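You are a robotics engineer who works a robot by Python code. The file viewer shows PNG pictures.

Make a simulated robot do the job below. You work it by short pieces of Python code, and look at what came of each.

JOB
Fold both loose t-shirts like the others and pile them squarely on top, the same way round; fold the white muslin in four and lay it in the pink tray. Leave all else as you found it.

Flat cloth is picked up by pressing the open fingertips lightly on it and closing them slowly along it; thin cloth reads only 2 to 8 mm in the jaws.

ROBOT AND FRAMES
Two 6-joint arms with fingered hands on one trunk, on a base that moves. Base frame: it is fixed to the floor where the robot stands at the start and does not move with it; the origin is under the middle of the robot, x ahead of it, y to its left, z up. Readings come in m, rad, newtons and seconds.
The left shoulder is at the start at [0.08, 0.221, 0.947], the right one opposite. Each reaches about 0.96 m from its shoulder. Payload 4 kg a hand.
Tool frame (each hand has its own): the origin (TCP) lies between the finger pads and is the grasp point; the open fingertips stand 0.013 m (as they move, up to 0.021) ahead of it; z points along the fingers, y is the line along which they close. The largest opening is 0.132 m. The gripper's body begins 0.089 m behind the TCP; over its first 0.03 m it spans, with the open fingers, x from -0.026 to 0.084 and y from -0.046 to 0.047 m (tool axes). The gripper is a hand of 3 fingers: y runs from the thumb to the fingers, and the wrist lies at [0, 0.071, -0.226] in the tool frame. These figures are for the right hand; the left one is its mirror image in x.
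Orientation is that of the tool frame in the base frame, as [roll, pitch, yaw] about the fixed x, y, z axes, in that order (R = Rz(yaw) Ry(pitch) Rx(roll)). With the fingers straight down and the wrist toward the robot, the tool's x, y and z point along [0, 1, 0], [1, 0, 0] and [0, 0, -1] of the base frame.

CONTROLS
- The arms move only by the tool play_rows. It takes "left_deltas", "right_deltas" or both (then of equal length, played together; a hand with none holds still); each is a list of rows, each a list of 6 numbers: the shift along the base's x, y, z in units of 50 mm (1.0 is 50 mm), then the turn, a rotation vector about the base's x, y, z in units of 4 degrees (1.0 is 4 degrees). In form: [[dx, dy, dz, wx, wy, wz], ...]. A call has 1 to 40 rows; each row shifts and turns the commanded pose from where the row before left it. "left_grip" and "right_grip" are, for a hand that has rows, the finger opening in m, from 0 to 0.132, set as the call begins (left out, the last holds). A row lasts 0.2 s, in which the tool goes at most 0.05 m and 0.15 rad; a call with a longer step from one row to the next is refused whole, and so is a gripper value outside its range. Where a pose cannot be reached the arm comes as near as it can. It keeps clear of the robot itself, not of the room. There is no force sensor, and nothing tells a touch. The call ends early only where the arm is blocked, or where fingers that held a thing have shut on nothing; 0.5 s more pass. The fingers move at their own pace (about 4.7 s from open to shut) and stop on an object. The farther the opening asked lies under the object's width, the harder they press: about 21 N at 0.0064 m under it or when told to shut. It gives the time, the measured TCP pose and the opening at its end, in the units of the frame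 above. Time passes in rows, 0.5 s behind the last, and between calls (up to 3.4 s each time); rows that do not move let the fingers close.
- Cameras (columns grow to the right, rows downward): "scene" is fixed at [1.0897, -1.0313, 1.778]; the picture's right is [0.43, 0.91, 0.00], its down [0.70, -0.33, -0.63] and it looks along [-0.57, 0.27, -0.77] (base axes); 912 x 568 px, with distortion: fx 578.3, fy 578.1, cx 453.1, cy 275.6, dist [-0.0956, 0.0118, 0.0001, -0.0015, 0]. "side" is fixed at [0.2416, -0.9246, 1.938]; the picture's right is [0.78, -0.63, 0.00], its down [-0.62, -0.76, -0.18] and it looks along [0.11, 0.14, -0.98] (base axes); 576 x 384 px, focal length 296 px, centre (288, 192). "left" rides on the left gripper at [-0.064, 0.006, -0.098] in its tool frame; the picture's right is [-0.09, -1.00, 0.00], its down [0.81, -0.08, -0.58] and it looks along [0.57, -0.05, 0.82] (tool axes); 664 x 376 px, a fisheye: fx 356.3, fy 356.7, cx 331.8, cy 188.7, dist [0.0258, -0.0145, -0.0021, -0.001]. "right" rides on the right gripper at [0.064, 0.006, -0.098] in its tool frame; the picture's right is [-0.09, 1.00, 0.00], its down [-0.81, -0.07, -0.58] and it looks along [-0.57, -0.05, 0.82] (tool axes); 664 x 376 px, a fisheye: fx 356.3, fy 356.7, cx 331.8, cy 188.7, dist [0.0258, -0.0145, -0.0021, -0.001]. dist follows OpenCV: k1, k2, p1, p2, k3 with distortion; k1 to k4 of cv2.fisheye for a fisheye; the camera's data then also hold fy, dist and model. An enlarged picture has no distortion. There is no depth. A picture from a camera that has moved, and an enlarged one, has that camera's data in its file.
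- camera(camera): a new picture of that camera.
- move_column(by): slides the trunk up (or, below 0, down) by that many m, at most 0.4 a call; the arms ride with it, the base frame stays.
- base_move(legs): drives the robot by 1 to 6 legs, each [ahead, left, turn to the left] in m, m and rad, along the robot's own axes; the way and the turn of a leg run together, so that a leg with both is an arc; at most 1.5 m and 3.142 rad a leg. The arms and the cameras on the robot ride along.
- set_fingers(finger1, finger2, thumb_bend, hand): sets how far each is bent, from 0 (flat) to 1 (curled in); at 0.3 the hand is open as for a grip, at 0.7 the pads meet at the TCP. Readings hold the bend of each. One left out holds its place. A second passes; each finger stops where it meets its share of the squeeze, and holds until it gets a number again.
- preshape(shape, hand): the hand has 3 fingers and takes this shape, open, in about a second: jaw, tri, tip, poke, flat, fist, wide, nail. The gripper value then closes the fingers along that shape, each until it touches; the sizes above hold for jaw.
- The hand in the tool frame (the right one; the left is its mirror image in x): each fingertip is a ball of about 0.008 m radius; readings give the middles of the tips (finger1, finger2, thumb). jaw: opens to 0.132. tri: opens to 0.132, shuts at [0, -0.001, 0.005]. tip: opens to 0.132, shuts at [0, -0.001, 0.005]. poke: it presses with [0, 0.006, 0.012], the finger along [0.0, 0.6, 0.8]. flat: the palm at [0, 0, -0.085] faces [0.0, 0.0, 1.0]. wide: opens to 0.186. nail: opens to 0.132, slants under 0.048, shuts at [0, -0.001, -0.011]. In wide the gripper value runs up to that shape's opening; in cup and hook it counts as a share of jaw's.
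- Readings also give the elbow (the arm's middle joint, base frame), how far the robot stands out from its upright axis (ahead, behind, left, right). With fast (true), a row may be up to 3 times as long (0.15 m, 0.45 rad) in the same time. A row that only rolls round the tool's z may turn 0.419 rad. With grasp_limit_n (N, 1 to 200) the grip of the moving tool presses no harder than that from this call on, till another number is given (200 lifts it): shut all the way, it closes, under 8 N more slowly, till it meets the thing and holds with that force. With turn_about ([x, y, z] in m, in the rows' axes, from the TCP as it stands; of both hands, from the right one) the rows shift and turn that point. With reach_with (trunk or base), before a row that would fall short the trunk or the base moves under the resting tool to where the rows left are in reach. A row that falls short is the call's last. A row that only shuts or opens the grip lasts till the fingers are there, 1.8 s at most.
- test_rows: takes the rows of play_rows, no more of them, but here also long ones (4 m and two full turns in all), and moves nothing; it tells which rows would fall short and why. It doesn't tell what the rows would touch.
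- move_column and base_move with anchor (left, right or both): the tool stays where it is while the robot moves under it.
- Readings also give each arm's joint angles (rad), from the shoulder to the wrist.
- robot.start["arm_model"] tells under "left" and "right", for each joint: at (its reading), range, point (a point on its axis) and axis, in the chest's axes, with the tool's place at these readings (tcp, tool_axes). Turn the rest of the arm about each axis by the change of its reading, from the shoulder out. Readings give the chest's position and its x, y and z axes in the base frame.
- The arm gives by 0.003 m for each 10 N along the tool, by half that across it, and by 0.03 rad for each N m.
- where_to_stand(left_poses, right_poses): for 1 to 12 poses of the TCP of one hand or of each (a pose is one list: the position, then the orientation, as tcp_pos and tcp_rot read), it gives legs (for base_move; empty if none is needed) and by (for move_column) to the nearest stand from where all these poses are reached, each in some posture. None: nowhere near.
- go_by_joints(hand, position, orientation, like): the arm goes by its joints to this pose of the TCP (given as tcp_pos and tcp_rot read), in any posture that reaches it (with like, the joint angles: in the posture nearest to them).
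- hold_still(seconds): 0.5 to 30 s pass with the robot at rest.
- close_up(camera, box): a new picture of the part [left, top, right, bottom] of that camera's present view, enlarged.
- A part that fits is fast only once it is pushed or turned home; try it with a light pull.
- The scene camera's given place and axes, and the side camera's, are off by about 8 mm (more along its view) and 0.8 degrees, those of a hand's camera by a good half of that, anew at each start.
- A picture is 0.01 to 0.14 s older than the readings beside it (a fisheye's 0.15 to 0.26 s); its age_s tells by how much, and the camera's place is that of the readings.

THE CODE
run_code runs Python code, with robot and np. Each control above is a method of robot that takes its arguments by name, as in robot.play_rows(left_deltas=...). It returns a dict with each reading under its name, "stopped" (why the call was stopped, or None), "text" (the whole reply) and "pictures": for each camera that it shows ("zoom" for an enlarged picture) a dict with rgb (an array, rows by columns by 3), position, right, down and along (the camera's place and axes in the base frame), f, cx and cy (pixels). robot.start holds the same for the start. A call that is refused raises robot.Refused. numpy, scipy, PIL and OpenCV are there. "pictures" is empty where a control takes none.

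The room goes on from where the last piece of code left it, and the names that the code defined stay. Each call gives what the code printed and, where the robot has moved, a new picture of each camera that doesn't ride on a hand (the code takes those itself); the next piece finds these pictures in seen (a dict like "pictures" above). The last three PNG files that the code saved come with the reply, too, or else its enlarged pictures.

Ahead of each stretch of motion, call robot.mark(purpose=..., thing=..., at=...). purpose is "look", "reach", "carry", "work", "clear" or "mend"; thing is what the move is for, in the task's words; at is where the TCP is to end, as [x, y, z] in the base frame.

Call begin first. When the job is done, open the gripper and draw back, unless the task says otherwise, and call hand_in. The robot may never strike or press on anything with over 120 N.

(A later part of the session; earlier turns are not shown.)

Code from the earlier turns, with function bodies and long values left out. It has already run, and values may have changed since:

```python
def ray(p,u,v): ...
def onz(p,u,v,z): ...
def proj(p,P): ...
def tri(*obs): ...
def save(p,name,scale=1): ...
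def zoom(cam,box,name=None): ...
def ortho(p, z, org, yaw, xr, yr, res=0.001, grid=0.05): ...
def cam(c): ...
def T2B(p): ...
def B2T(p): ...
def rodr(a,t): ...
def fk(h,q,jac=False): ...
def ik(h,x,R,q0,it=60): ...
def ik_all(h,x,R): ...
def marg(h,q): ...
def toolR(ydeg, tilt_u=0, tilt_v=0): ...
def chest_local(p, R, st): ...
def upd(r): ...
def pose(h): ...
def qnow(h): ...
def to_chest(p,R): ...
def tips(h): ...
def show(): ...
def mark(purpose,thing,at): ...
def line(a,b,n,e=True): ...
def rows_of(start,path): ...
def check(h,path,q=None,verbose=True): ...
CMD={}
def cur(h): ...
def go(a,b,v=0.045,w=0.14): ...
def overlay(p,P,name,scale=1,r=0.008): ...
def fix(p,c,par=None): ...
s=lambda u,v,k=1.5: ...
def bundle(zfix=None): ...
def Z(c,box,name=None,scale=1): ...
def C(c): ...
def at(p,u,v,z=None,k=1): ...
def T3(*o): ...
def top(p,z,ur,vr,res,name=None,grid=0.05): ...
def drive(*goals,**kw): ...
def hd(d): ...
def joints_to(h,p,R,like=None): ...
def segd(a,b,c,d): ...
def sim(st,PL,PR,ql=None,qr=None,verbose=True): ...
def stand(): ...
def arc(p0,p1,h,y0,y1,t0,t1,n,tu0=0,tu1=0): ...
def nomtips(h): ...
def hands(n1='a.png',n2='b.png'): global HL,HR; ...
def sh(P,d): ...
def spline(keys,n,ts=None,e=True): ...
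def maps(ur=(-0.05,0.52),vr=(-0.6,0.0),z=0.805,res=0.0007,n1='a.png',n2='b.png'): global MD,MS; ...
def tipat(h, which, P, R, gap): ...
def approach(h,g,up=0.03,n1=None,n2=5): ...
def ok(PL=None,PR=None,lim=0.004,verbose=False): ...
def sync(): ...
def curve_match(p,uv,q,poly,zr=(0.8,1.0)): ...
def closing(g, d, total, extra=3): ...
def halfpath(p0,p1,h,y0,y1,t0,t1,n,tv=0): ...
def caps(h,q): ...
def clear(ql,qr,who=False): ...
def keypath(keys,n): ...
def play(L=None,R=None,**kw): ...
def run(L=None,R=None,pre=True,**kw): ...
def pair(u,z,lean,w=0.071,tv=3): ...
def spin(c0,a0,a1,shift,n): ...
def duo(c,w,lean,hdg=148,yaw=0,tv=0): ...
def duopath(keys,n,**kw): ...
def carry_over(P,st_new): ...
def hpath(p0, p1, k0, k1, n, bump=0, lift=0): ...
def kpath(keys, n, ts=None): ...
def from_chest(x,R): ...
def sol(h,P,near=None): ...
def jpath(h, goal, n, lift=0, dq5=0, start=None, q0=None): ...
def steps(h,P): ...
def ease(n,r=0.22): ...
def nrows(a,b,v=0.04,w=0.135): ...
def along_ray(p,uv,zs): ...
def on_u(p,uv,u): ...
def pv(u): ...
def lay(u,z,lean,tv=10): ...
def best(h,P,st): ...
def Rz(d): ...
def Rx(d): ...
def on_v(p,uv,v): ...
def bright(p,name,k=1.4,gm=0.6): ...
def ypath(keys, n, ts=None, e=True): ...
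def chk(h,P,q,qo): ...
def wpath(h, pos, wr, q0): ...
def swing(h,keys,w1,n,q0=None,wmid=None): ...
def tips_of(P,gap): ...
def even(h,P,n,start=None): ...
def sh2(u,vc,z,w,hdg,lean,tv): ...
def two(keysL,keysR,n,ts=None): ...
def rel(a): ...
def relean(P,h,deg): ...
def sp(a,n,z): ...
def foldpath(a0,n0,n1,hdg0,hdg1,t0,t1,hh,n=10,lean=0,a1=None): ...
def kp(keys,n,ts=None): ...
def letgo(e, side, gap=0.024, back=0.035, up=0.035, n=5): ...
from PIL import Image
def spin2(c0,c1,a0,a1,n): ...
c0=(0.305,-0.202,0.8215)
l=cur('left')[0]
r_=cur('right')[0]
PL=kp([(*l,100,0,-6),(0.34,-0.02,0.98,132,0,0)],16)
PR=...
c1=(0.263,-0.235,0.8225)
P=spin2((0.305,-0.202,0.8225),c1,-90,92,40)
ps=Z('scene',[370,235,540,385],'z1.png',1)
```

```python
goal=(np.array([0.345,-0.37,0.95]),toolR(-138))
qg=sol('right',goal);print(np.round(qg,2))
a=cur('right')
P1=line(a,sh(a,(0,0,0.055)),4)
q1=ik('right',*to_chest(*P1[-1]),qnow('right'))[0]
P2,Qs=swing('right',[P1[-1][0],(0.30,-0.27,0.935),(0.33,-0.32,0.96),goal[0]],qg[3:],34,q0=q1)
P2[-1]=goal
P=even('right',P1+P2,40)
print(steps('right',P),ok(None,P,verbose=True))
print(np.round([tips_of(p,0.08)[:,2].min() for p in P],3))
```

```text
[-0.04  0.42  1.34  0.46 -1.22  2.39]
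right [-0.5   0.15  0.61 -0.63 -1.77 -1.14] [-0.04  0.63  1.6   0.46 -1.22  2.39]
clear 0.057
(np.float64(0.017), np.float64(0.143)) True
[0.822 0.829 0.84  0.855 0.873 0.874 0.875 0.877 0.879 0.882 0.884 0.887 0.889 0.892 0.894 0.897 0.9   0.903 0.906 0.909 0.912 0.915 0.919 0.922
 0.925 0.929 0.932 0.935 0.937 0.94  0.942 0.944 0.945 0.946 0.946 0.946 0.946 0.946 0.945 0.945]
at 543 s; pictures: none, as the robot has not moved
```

```python
mark('reach','red t-shirt',goal[0])
P1=line(a,sh(a,(0.005,0,0.075)),4)
q1=ik('right',*to_chest(*P1[-1]),qnow('right'))[0]
P2,Qs=swing('right',[P1[-1][0],(0.30,-0.27,0.94),(0.33,-0.32,0.96),goal[0]],qg[3:],34,q0=q1)
P2[-1]=goal
P=even('right',P1+P2,40)
print(steps('right',P))
if steps('right',P)[1]<0.149:
    run(R=P,rg=0.032)
    maps((0.05,0.40),(-0.40,-0.06),0.825,0.0004)
```

```text
(np.float64(0.019), np.float64(0.145))
t 551.1 stopped None base [-0.317 -0.208] -0.8 chest z 1.4771
  left [ 0.3404 -0.0204  0.9802] y [-0.66  0.75 -0.  ] z [ 0. -0. -1.] gap 0.0318 q [ 0.05  0.41  1.44  0.53 -1.39  2.28] tipz [0.9746 0.9746 0.9761]
  right [ 0.345  -0.3704  0.9513] y [-0.74 -0.67 -0.  ] z [ 0. -0. -1.] gap 0.0318 q [-0.04  0.41  1.36  0.46 -1.23  2.4 ] tipz [0.9463 0.9461 0.9475]
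at 551 s; pictures: scene, side, a.png, b.png
```

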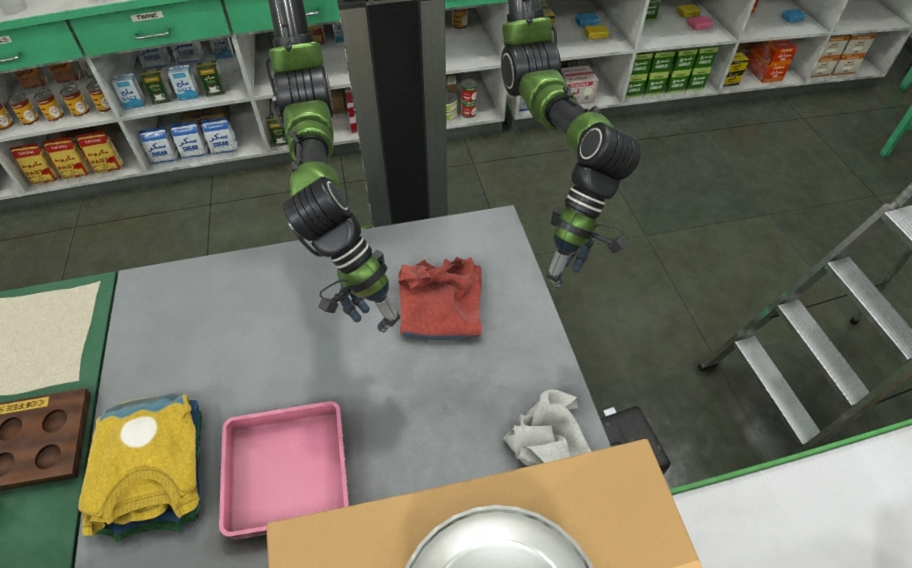

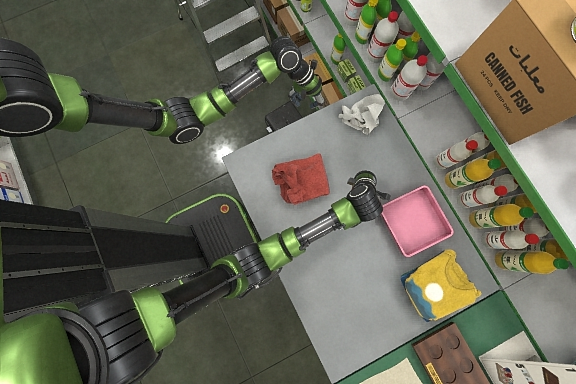

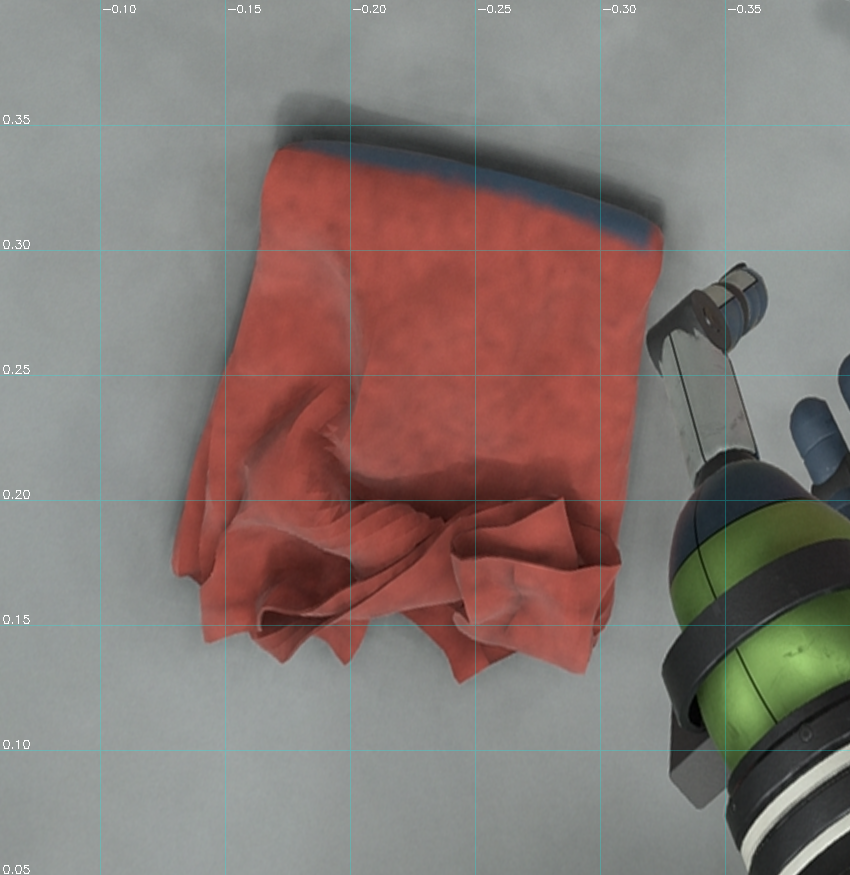

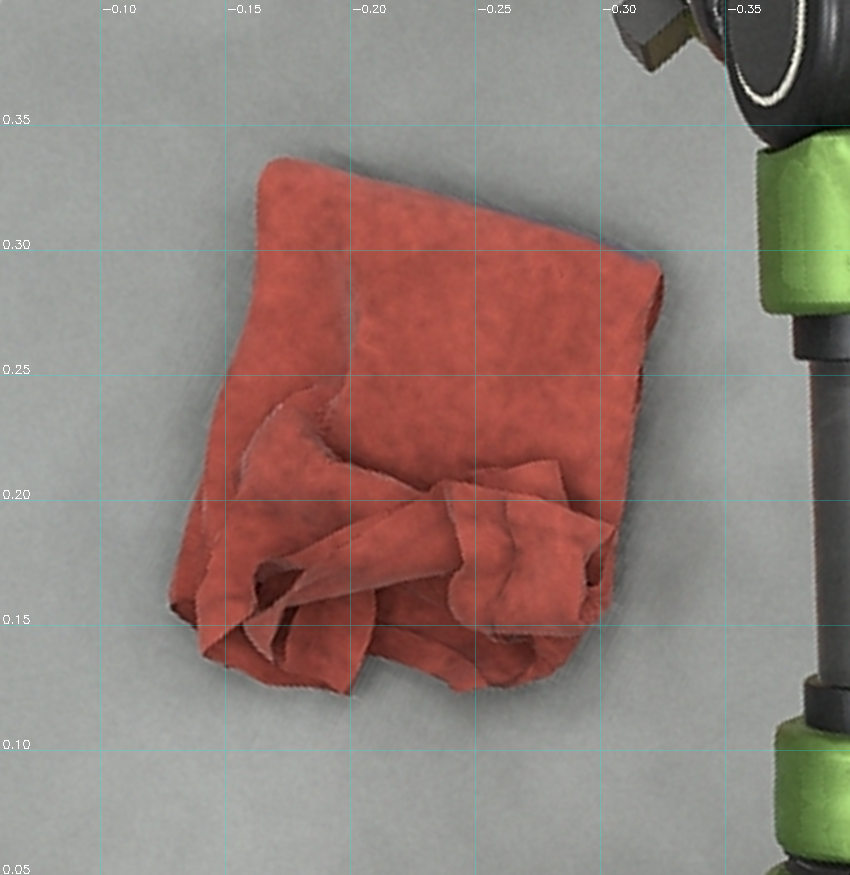

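```python
W=0.055
GL,GR=duo((0.309,-0.2425,0.826),W,0,142,-11)
print(np.round(tips_of(GL,0.032),3),np.round(tips_of(GR,0.032),3))
st=stand()
for cz in (1.477,1.44):
    print(cz)
    K=[(GL,GR),duo((0.30,-0.235,0.95),W,8,142,-6,4),duo((0.30,-0.21,1.13),W,16,142,0,8)]
    sim((st[0],st[1],st[2],cz),[k[0] for k in K],[k[1] for k in K],qnow('left'),qnow('right'))
    K=[lay(*a) for a in ((0.5,1.14,30),(0.62,1.11,42),(0.612,1.075,42),(0.57,1.06,42),(0.52,1.045,42),(0.465,1.015,44),(0.418,0.965,46),(0.386,0.915,48),(0.374,0.895,48))]
    sim((-0.31,-0.793,0,cz),[k[0] for k in K],[k[1] for k in K],qnow('left'),qnow('right'))
```

```text
[[ 0.313 -0.163  0.821]
 [ 0.295 -0.178  0.821]
 [ 0.336 -0.207  0.822]] [[ 0.272 -0.297  0.821]
 [ 0.283 -0.318  0.821]
 [ 0.321 -0.285  0.822]]
1.477
  left err 0.000 qmin [-0.27  0.27  0.88  0.34 -1.32  2.32] qmax [-0.21  0.47  1.97  0.5  -0.81  2.76] elbow z 1.13
  right err 0.000 qmin [-0.22  0.2   1.11  0.24 -1.32  2.72] qmax [-0.21  0.32  1.95  0.35 -0.77  2.76] elbow z 1.12
  clear [0.018 0.034 0.045]
  left err 0.000 qmin [-0.25  0.14  0.42  0.47 -0.83  0.56] qmax [-0.14  0.96  1.36  2.21 -0.25  2.5 ] elbow z 1.11
  right err 0.001 qmin [-0.2   0.15  0.21  0.56 -0.85  0.71] qmax [-0.13  1.07  1.33  2.04 -0.34  2.41] elbow z 1.11
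  clear [0.05 0.05 0.05 0.05 0.05 0.05 0.05 0.05 0.05]
1.44
  left err 0.000 qmin [-0.27  0.29  1.05  0.34 -1.42  2.4 ] qmax [-0.21  0.43  2.01  0.45 -0.93  2.8 ] elbow z 1.09
  right err 0.000 qmin [-0.22  0.22  1.26  0.22 -1.41  2.75] qmax [-0.21  0.37  1.99  0.34 -0.89  2.8 ] elbow z 1.08
  clear [0.018 0.034 0.045]
  left err 0.000 qmin [-0.25  0.11  0.65  0.44 -0.91  1.01] qmax [-0.14  0.93  1.44  1.77 -0.23  2.55] elbow z 1.07
  right err 0.000 qmin [-0.2   0.12  0.58  0.52 -0.93  1.06] qmax [-0.13  0.96  1.42  1.71 -0.32  2.47] elbow z 1.07
  clear [0.05 0.05 0.05 0.05 0.05 0.05 0.05 0.05 0.05]
at 551 s; pictures: none, as the robot has not moved
```

```python
W=0.057
GL,GR=duo((0.310,-0.2425,0.826),W,0,142,-11,3)
mark('reach','red t-shirt',(0.310,-0.2425,0.826))
UL,UR=duo((0.312,-0.2425,0.872),W+0.003,0,142,-11,3)
PL=even('left',spline([cur('left'),sh(UL,(0.004,0.04,0.035)),UL,GL],30),20)
PR=even('right',spline([cur('right'),sh(UR,(0.012,-0.02,0.03)),UR,GR],30),20)
print(steps('left',PL),steps('right',PR),ok(PL,PR,verbose=True))
run(L=PL,R=PR)
ps=Z('scene',[370,235,540,385],'z1.png',1)
pl=C('left');pr=C('right')
im=np.vstack([pl['rgb'],pr['rgb']]);Image.fromarray(im).resize((996,1128),Image.LANCZOS).save('h.png')
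```

```text
left [-0.24  0.39  0.91  0.51 -1.38  2.28] [ 0.05  0.46  1.43  0.58 -0.83  2.38]
right [-0.2   0.27  1.15  0.29 -1.22  2.4 ] [-0.04  0.41  1.37  0.46 -0.77  2.77]
clear 0.034
(np.float64(0.015), np.float64(0.007)) (np.float64(0.01), np.float64(0.04)) True
t 555.5 stopped None base [-0.317 -0.208] -0.8 chest z 1.4771
  left [ 0.3215 -0.1872  0.8263] y [-0.65  0.76 -0.03] z [-0.01 -0.05 -1.  ] gap 0.0318 q [-0.24  0.45  0.92  0.58 -0.84  2.27] tipz [0.8195 0.8206 0.8229]
  right [ 0.2989 -0.2986  0.8277] y [-0.89 -0.45 -0.03] z [ 0.01  0.05 -1.  ] gap 0.0318 q [-0.2   0.28  1.18  0.32 -0.78  2.72] tipz [0.8214 0.8223 0.8248]
at 556 s; pictures: scene, side, z1.png, h.png
```

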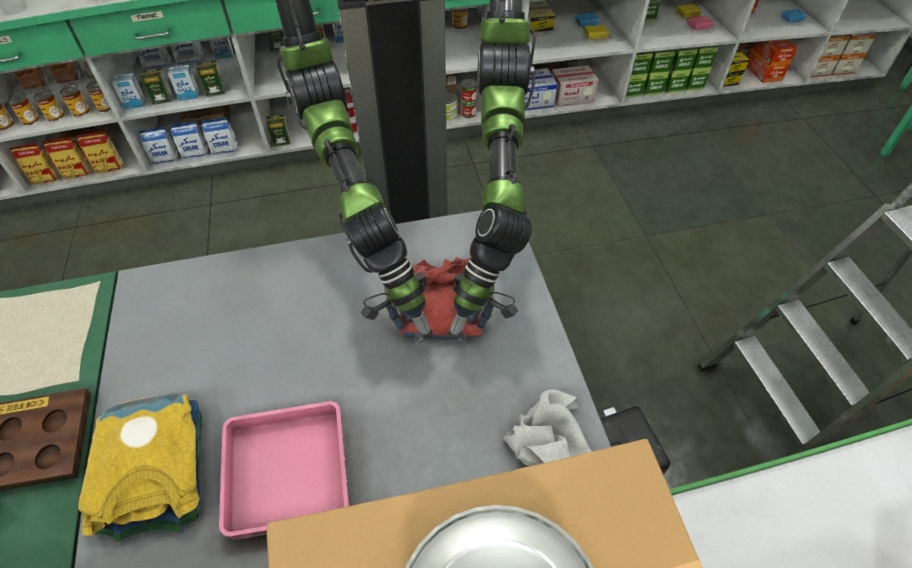

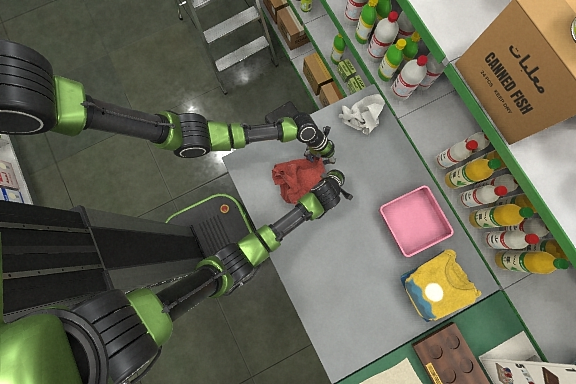

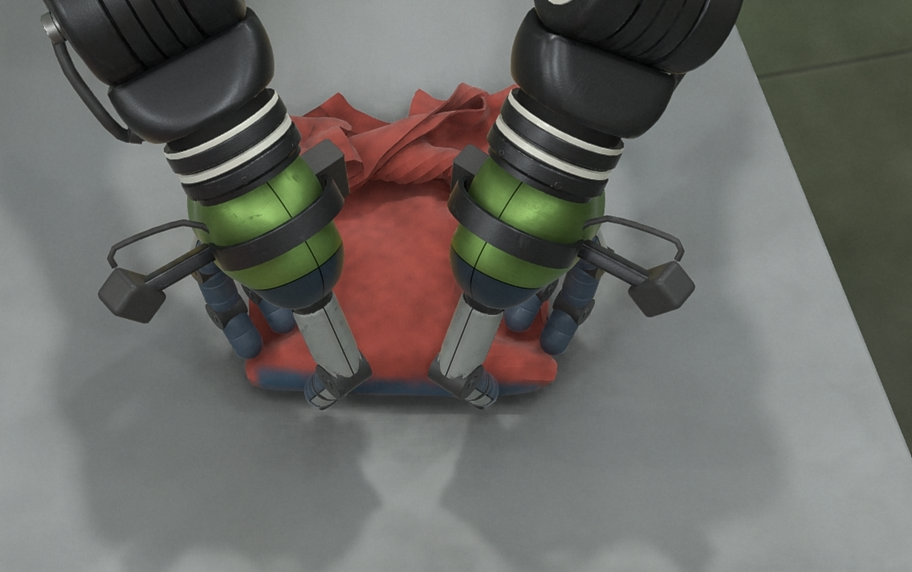

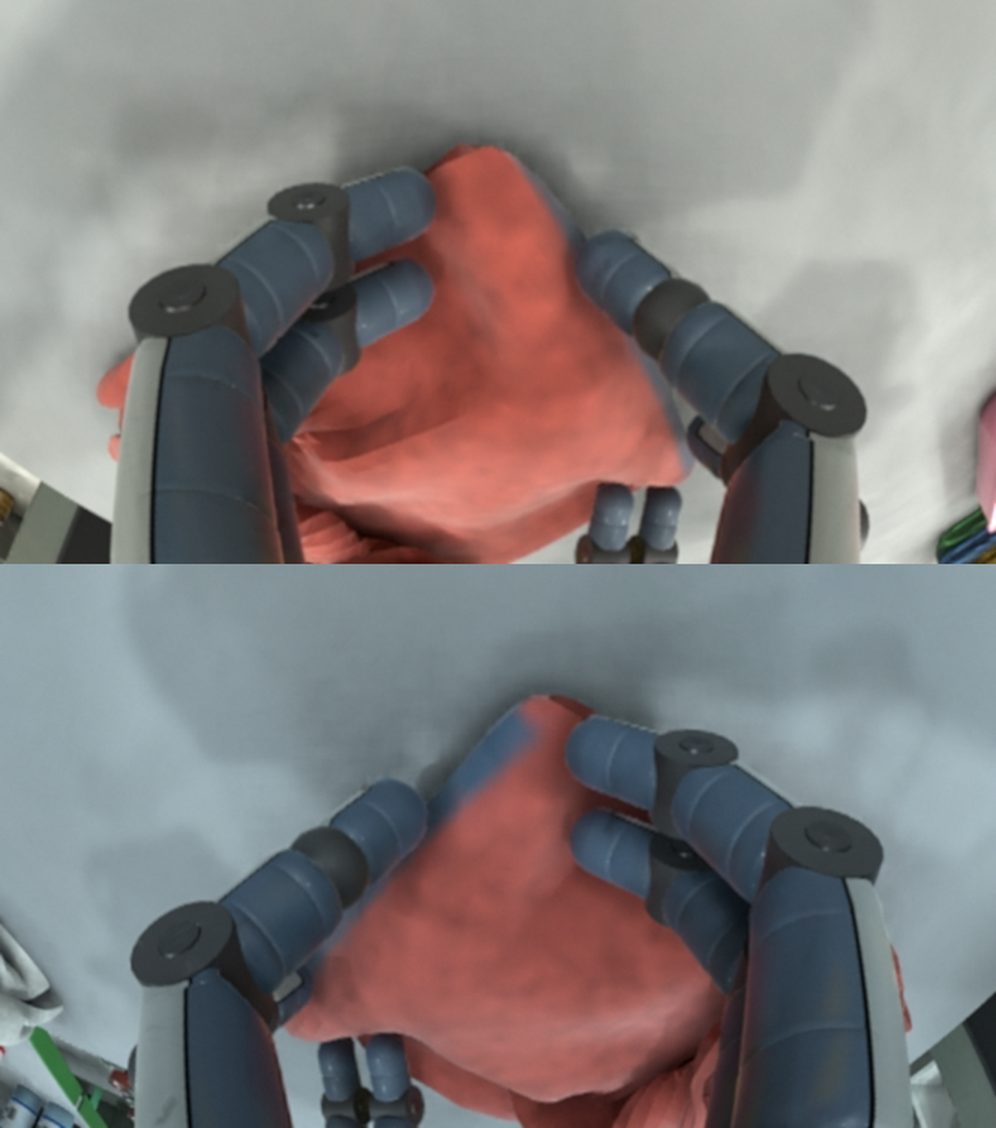

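```python
mark('carry','red t-shirt',(0.374,-0.79,0.895))
G2L,G2R=duo((0.310,-0.2425,0.8242),W,0,142,-11,2)
G2R=sh(G2R,(0,0,-0.001))
PL=line(GL,G2L,2)+[G2L]*6;PR=line(GR,G2R,2)+[G2R]*6
run(L=PL,R=PR,lg=0,rg=0)
KL,KR=duopath([(G2L,G2R),duo((0.305,-0.241,0.85),W,2,142,-11,3),duo((0.295,-0.239,0.885),W+0.001,5,142,-11,4)],7)
run(L=KL,R=KR)
ps=Z('scene',[370,225,540,375],'z1.png',1)
pl=C('left');pr=C('right')
im=np.vstack([pl['rgb'],pr['rgb']]);Image.fromarray(im).resize((996,1128),Image.LANCZOS).save('h.png')
```

```text
t 557.7 stopped None base [-0.317 -0.208] -0.8 chest z 1.4771
  left [ 0.3208 -0.1873  0.8247] y [-0.65  0.76 -0.02] z [-0.01 -0.03 -1.  ] gap 0.0 q [-0.25  0.45  0.91  0.55 -0.83  2.29] tipz [0.8181 0.8188 0.8196]
  right [ 0.2987 -0.2987  0.8253] y [-0.89 -0.46 -0.03] z [ 0.02  0.03 -1.  ] gap 0.0 q [-0.21  0.29  1.17  0.29 -0.77  2.73] tipz [0.8189 0.8196 0.82  ]
t 559.8 stopped None base [-0.317 -0.208] -0.8 chest z 1.4771
  left [ 0.3061 -0.1825  0.8857] y [-0.65  0.75 -0.11] z [ 0.07 -0.08 -0.99] gap 0.0 q [-0.24  0.3   1.31  0.53 -0.96  2.37] tipz [0.8793 0.8788 0.8818]
  right [ 0.2838 -0.296   0.8862] y [-0.88 -0.46 -0.12] z [ 0.1   0.05 -0.99] gap 0.0 q [-0.22  0.17  1.48  0.26 -0.87  2.79] tipz [0.8799 0.8789 0.8814]
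at 560 s; pictures: scene, side, z1.png, h.png
```

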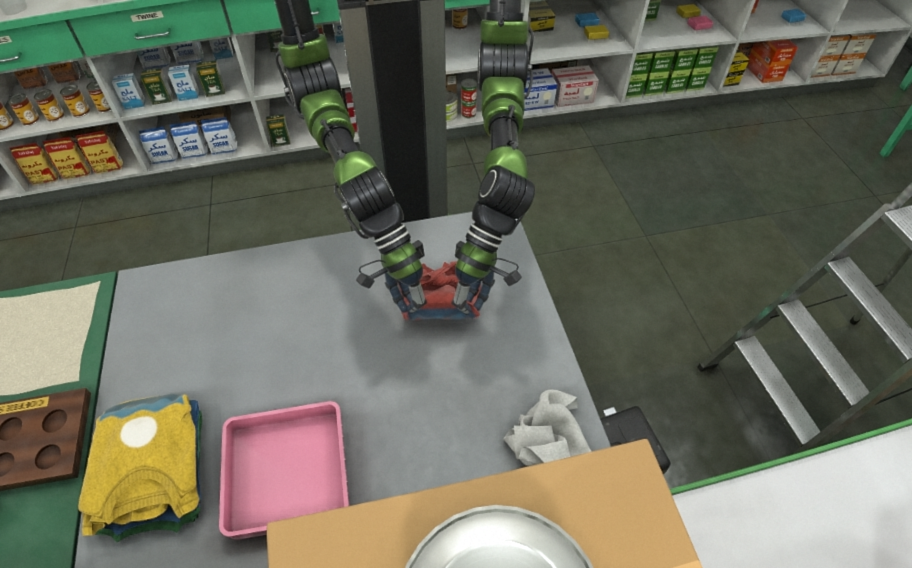

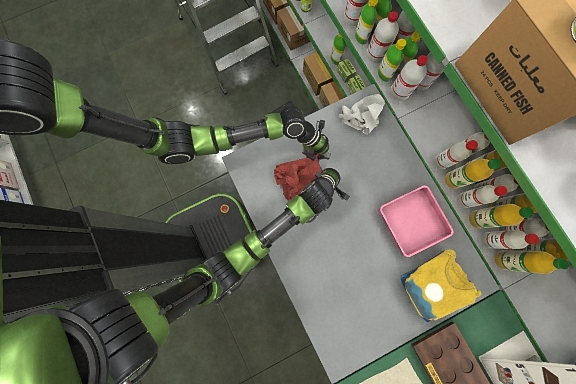

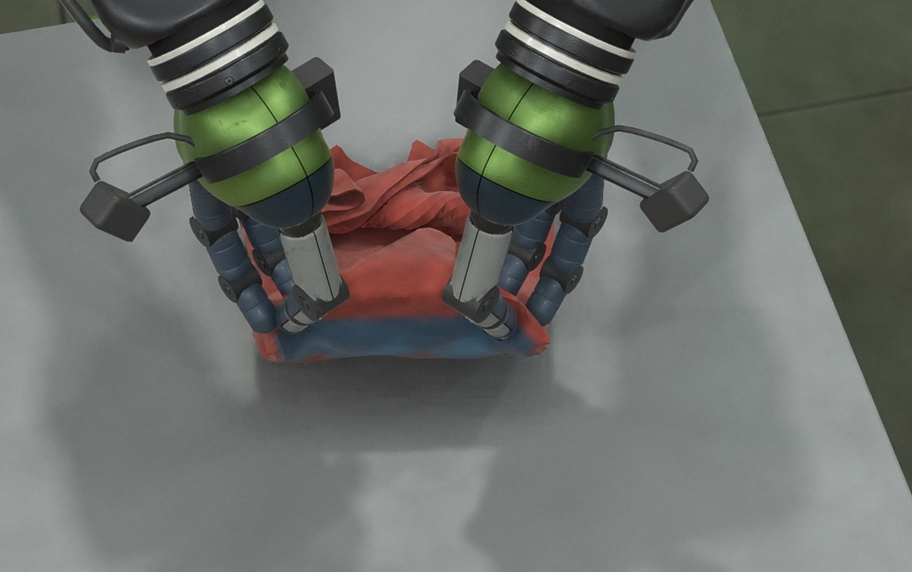

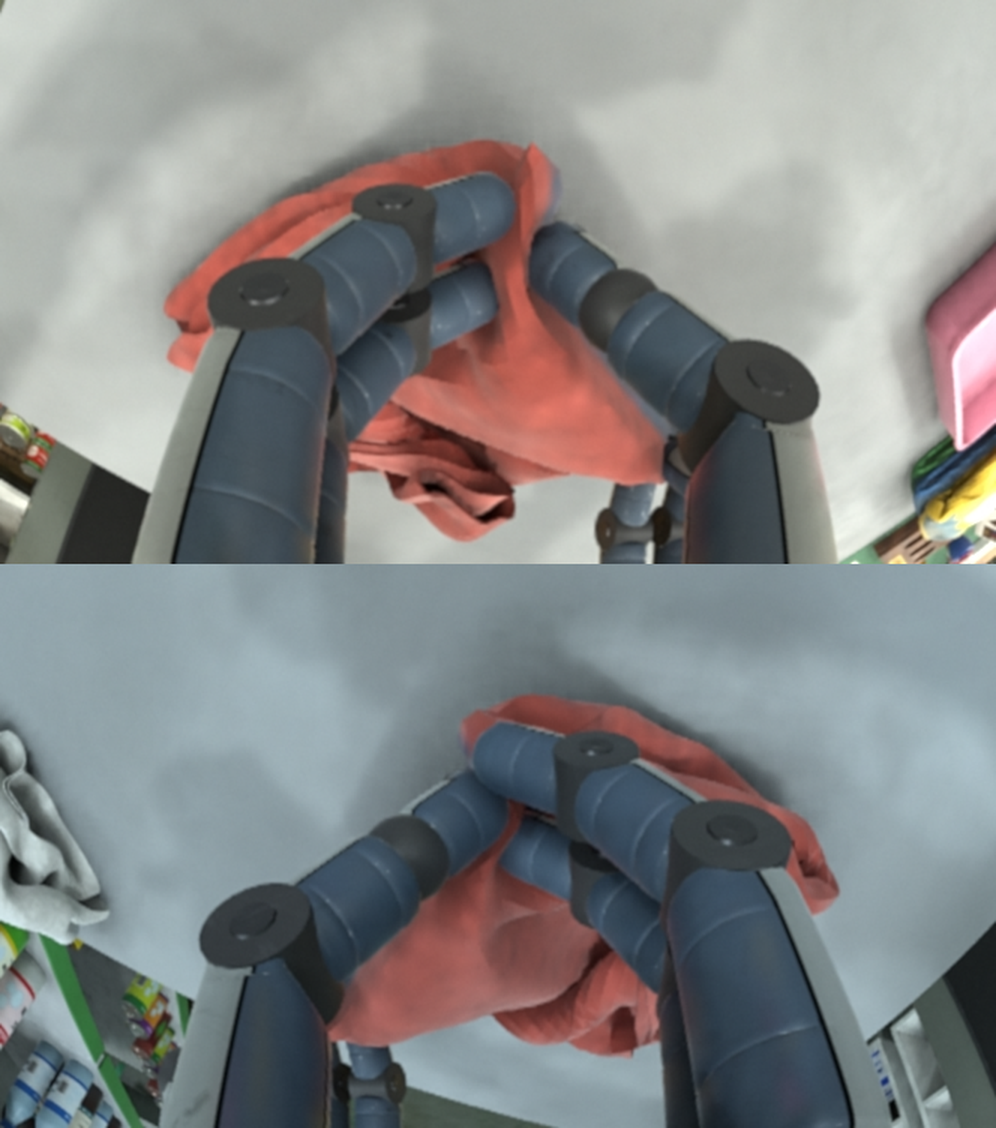

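```python
KL,KR=duopath([(cur('left'),cur('right')),duo((0.275,-0.235,0.96),W+0.001,10,142,-10,6),duo((0.275,-0.228,1.05),W+0.001,16,142,-7,8),duo((0.32,-0.21,1.145),W+0.001,22,142,0,10)],22)
print(steps('left',KL),steps('right',KR),ok(KL,KR,verbose=True))
run(L=KL,R=KR)
ps=Z('scene',[370,180,540,340],'z1.png',1)
pd=Z('side',[250,110,370,210],'z2.png',1.5)
pl=C('left');pr=C('right')
im=np.vstack([pl['rgb'],pr['rgb']]);Image.fromarray(im).resize((996,1128),Image.LANCZOS).save('h.png')
```

```text
left [-0.24  0.16  1.3   0.38 -1.23  2.37] [-0.19  0.3   1.99  0.53 -0.96  2.72]
right [-0.23  0.07  1.48  0.23 -1.22  2.71] [-0.21  0.3   2.    0.38 -0.87  2.83]
clear 0.04
(np.float64(0.018), np.float64(0.028)) (np.float64(0.019), np.float64(0.027)) True
t 564.9 stopped None base [-0.317 -0.208] -0.8 chest z 1.4771
  left [ 0.3204 -0.1522  1.1456] y [-0.71  0.58 -0.4 ] z [ 0.37 -0.17 -0.91] gap 0.0 q [-0.18  0.29  2.    0.38 -1.23  2.71] tipz [1.1392 1.136  1.1459]
  right [ 0.3199 -0.2685  1.146 ] y [-0.71 -0.58 -0.4 ] z [ 0.37  0.17 -0.91] gap 0.0 q [-0.21  0.3   1.99  0.37 -1.23  2.72] tipz [1.1407 1.1363 1.1449]
at 567 s; pictures: scene, side, z1.png, z2.png, h.png
```

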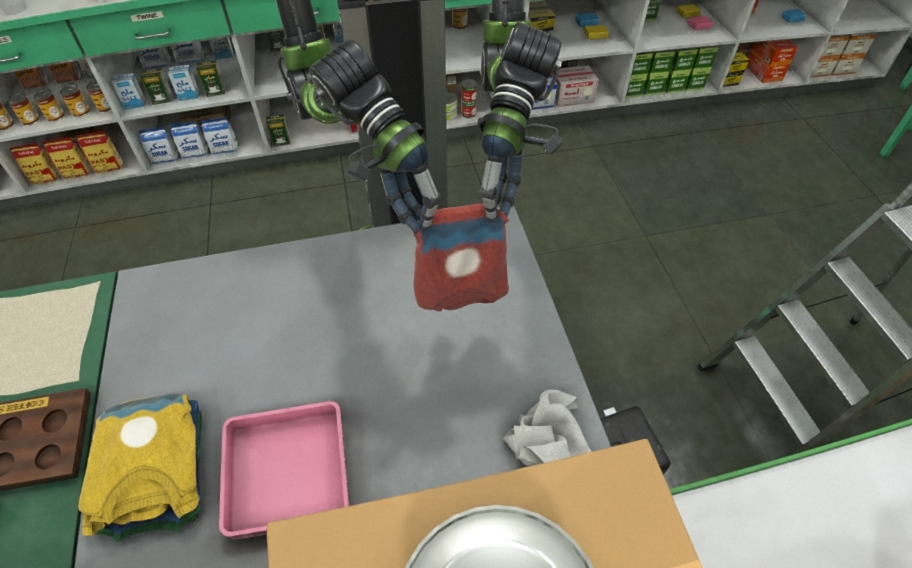

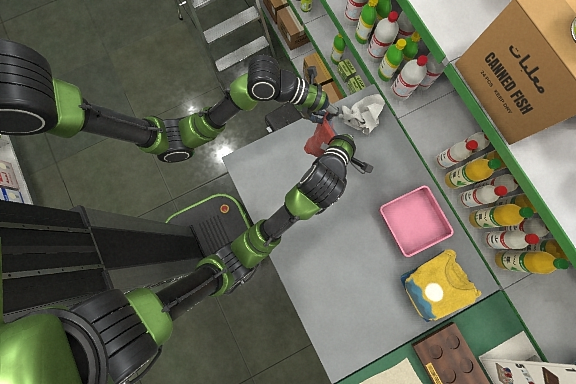

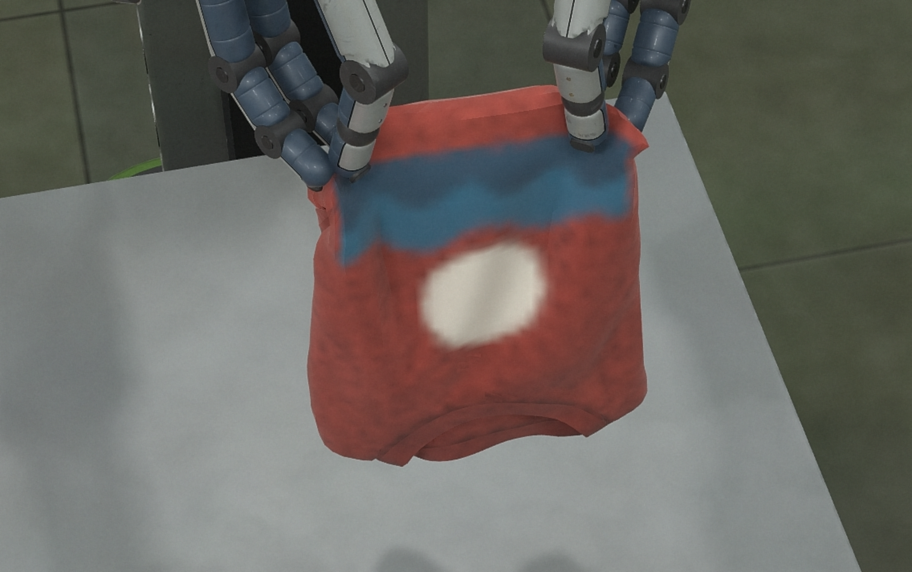

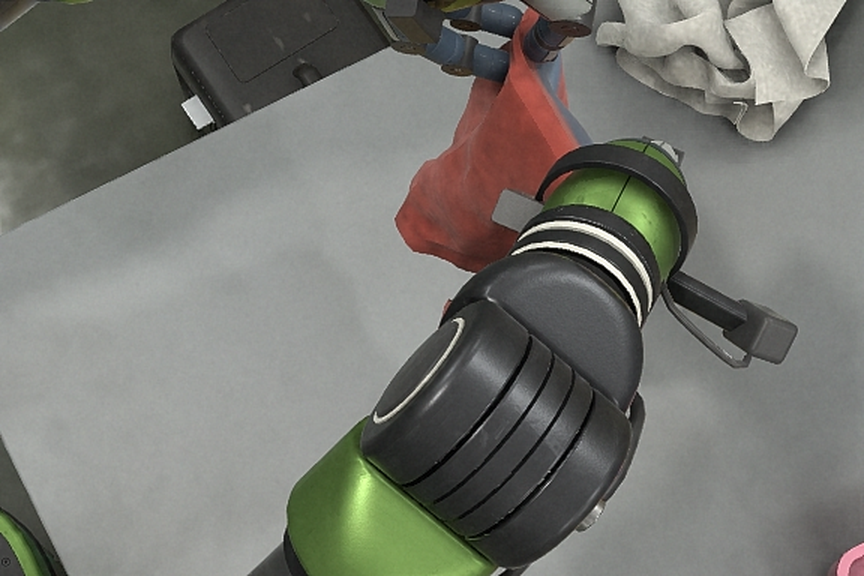

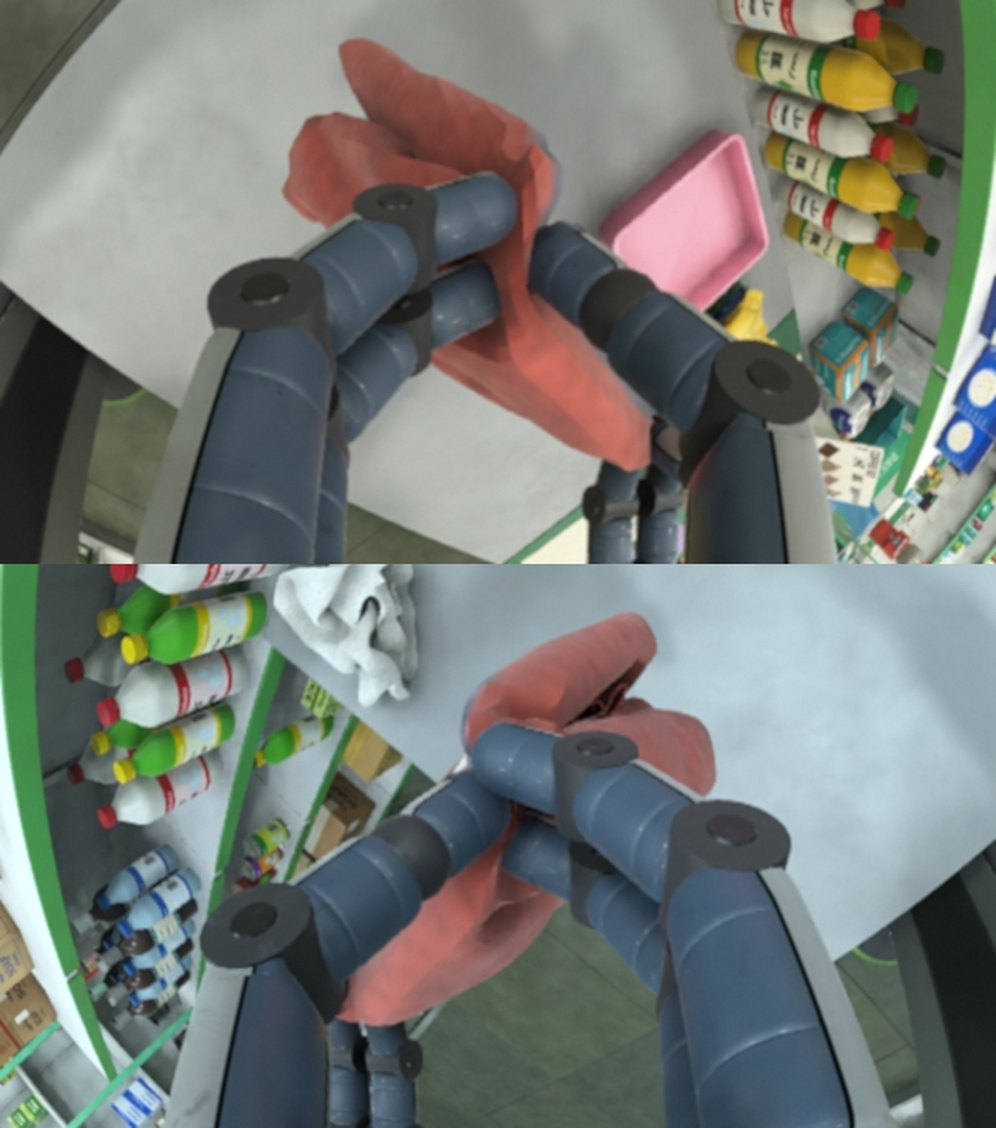

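```python
pl=fix(pl,'left') if False else pl
print('R shoulder',T3((ps,328,445),(pr,645/1.5,(632-564)/1.5)))
print('L shoulder',T3((ps,644,400),(pl,347/1.5,48/1.5)))
print([np.round(on_u(ps,a,b,0.335),3) for a,b in ((403,465),(586,435),(310,370),(647,385),(484,295),(470,96))])
mark('carry','red t-shirt',(0.33,-0.793,1.145))
drive((-0.313,-0.793,0))
maps((0.33,0.64),(-0.94,-0.65),0.86,0.0004)
```

```text
R shoulder (array([ 0.3302, -0.2833,  0.9476]), 0.0029)
L shoulder (array([ 0.337 , -0.1248,  0.9463]), 0.0012)
Traceback (most recent call last):
  File "code195", line 4, in <module>
    print([np.round(on_u(ps,a,b,0.335),3) for a,b in ((403,465),(586,435),(310,370),(647,385),(484,295),(470,96))])
                    ~~~~^^^^^^^^^^^^^^
TypeError: on_u() takes 3 positional arguments but 4 were given
at 567 s; pictures: none, as the robot has not moved
```

```python
try: print([np.round(on_u(ps,(a,b),0.335),3) for a,b in ((403,465),(586,435),(310,370),(647,385),(484,295),(470,96))])
except Exception as e: print(e)
mark('carry','red t-shirt',(0.33,-0.793,1.145))
drive((-0.313,-0.793,0))
maps((0.33,0.64),(-0.94,-0.65),0.86,0.0004)
```

```text
[array([ 0.335, -0.249,  0.924]), array([ 0.335, -0.152,  0.921]), array([ 0.335, -0.292,  1.016]), array([ 0.335, -0.122,  0.955]), array([ 0.335, -0.208,  1.049]), array([ 0.335, -0.216,  1.18 ])]
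t 570.4 stopped None base [-0.31  -0.779] 0.1 chest z 1.4771
  left [ 0.3248 -0.7167  1.1452] y [-0.71  0.58 -0.4 ] z [ 0.38 -0.17 -0.91] gap 0.0 q [-0.19  0.28  2.    0.38 -1.23  2.71] tipz [1.1388 1.1356 1.1455]
  right [ 0.3253 -0.8324  1.1462] y [-0.7  -0.59 -0.4 ] z [ 0.37  0.18 -0.91] gap 0.0 q [-0.21  0.3   1.99  0.39 -1.23  2.71] tipz [1.1409 1.1365 1.1451]
at 571 s; pictures: scene, side, a.png, b.png
```

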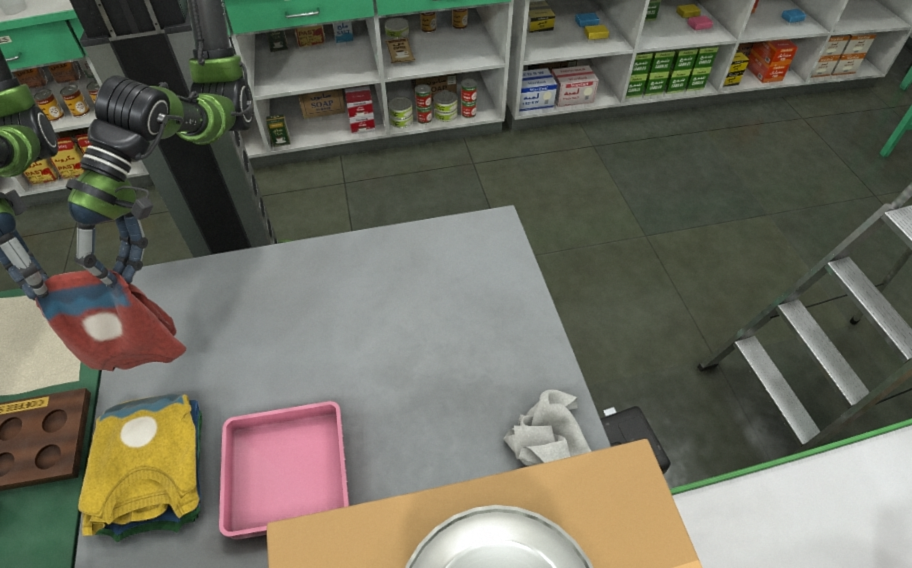

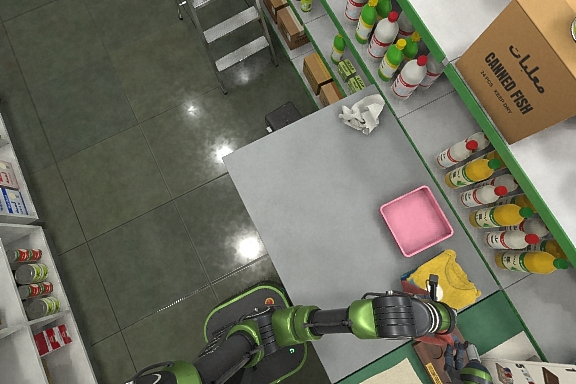

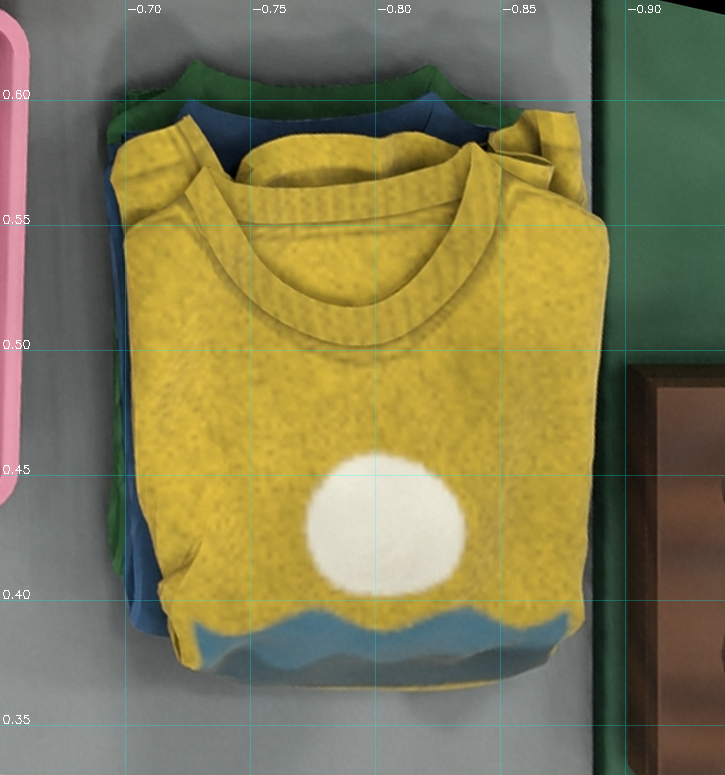

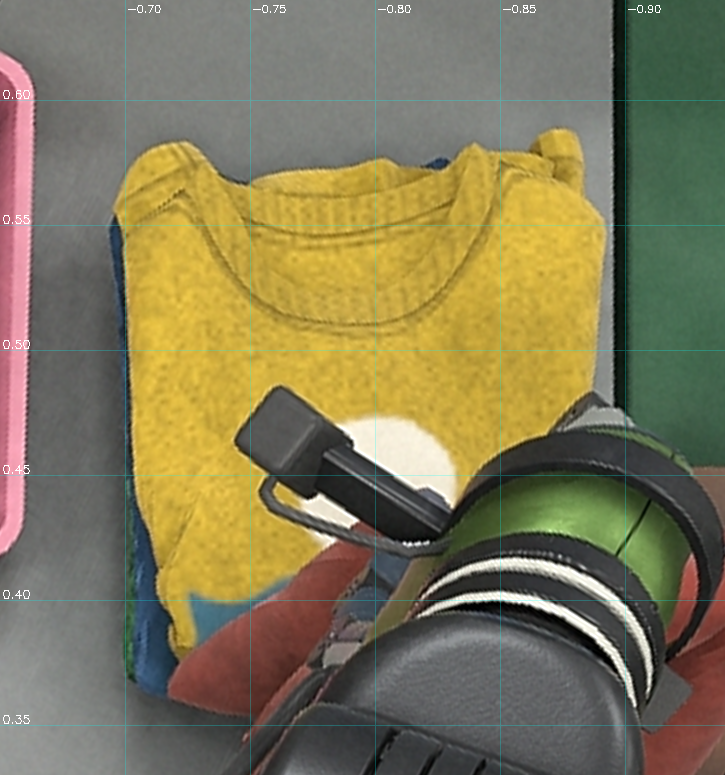

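```python
ps=Z('scene',[20,250,200,390],'z1.png',1)
pl=C('left');pr=C('right')
im=np.vstack([pl['rgb'],pr['rgb']]);Image.fromarray(im).resize((1328,1504),Image.LANCZOS).save('h.png')
def mp(x,y,ur=(0.33,0.64),vr=(-0.94,-0.65),res=0.0004,z=0.86): return T2B([ur[1]-y*res,vr[1]-x*res,z])
for n,a,b in (('collar L',(205,165),(183,188)),('collar R',(472,143),(474,143)),('neck',(358,345),(360,325)),('sun top',(378,454),(380,417)),('Lsh',(125,235),(120,225)),('Rsh',(605,225),(603,212))):
    print(n,T3((MS,*proj(MS,[mp(*a)])[0]),(MD,*proj(MD,[mp(*b)])[0])))
```

```text
collar L (array([ 0.5704, -0.7306,  0.8509]), 0.0048)
collar R (array([ 0.5827, -0.8393,  0.8598]), 0.0003)
neck (array([ 0.506 , -0.7901,  0.8688]), 0.0009)
sun top (array([ 0.4666, -0.7949,  0.8763]), 0.0014)
Lsh (array([ 0.548 , -0.6975,  0.8648]), 0.0007)
Rsh (array([ 0.5524, -0.8886,  0.8659]), 0.0)
at 572 s; pictures: z1.png, h.png
```

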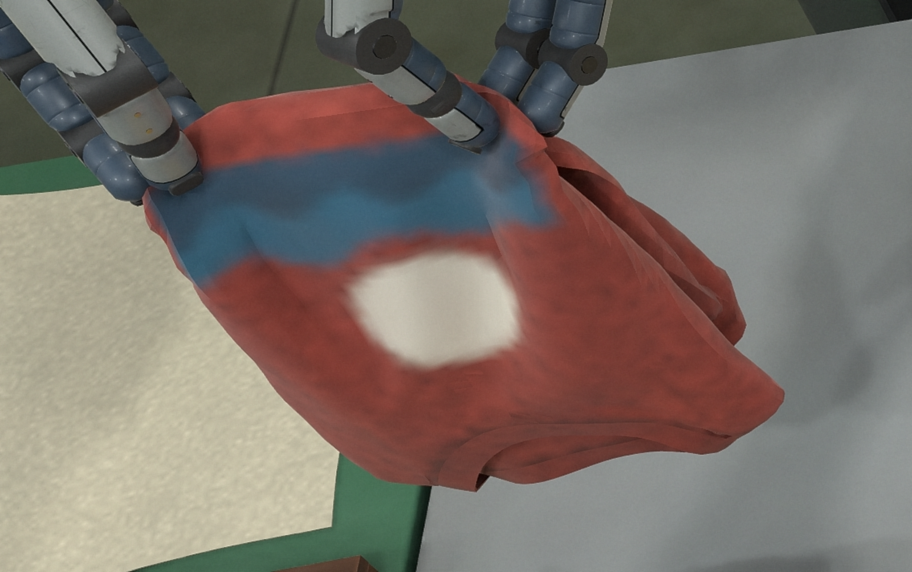

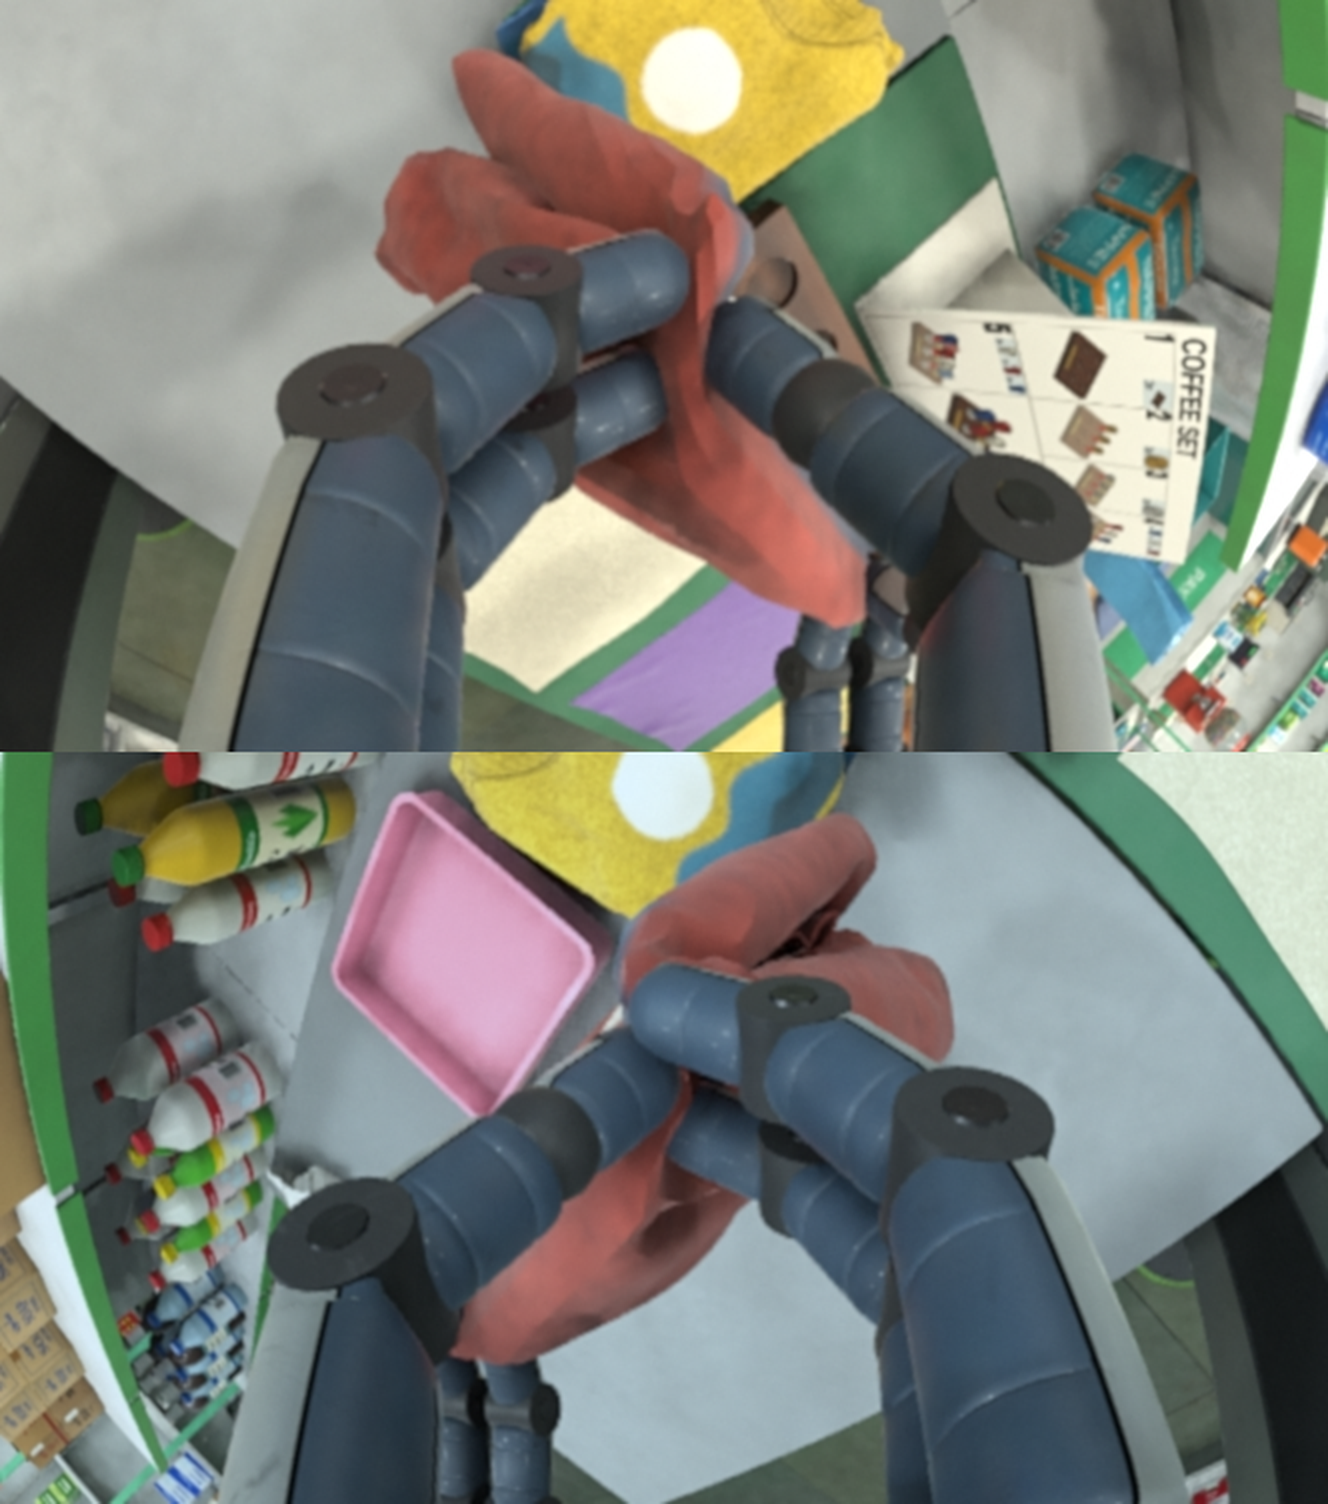

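```python
print('hem L',T3((ps,744,328),(pl,412/2,155/2)),T3((ps,730,280),(pl,378/2,255/2)))
print('sh L',T3((ps,783,397),(pl,458/2,58/2)))
print('sh R',T3((ps,385,480),(pr,860/2,(822-752)/2)))
```

```text
hem L (array([ 0.3032, -0.7075,  0.9557]), 0.0027) (array([ 0.2606, -0.7294,  0.9362]), 0.0024)
sh L (array([ 0.3411, -0.6899,  0.9524]), 0.0026)
sh R (array([ 0.3426, -0.8537,  0.9489]), 0.0027)
at 572 s; pictures: none, as the robot has not moved
```

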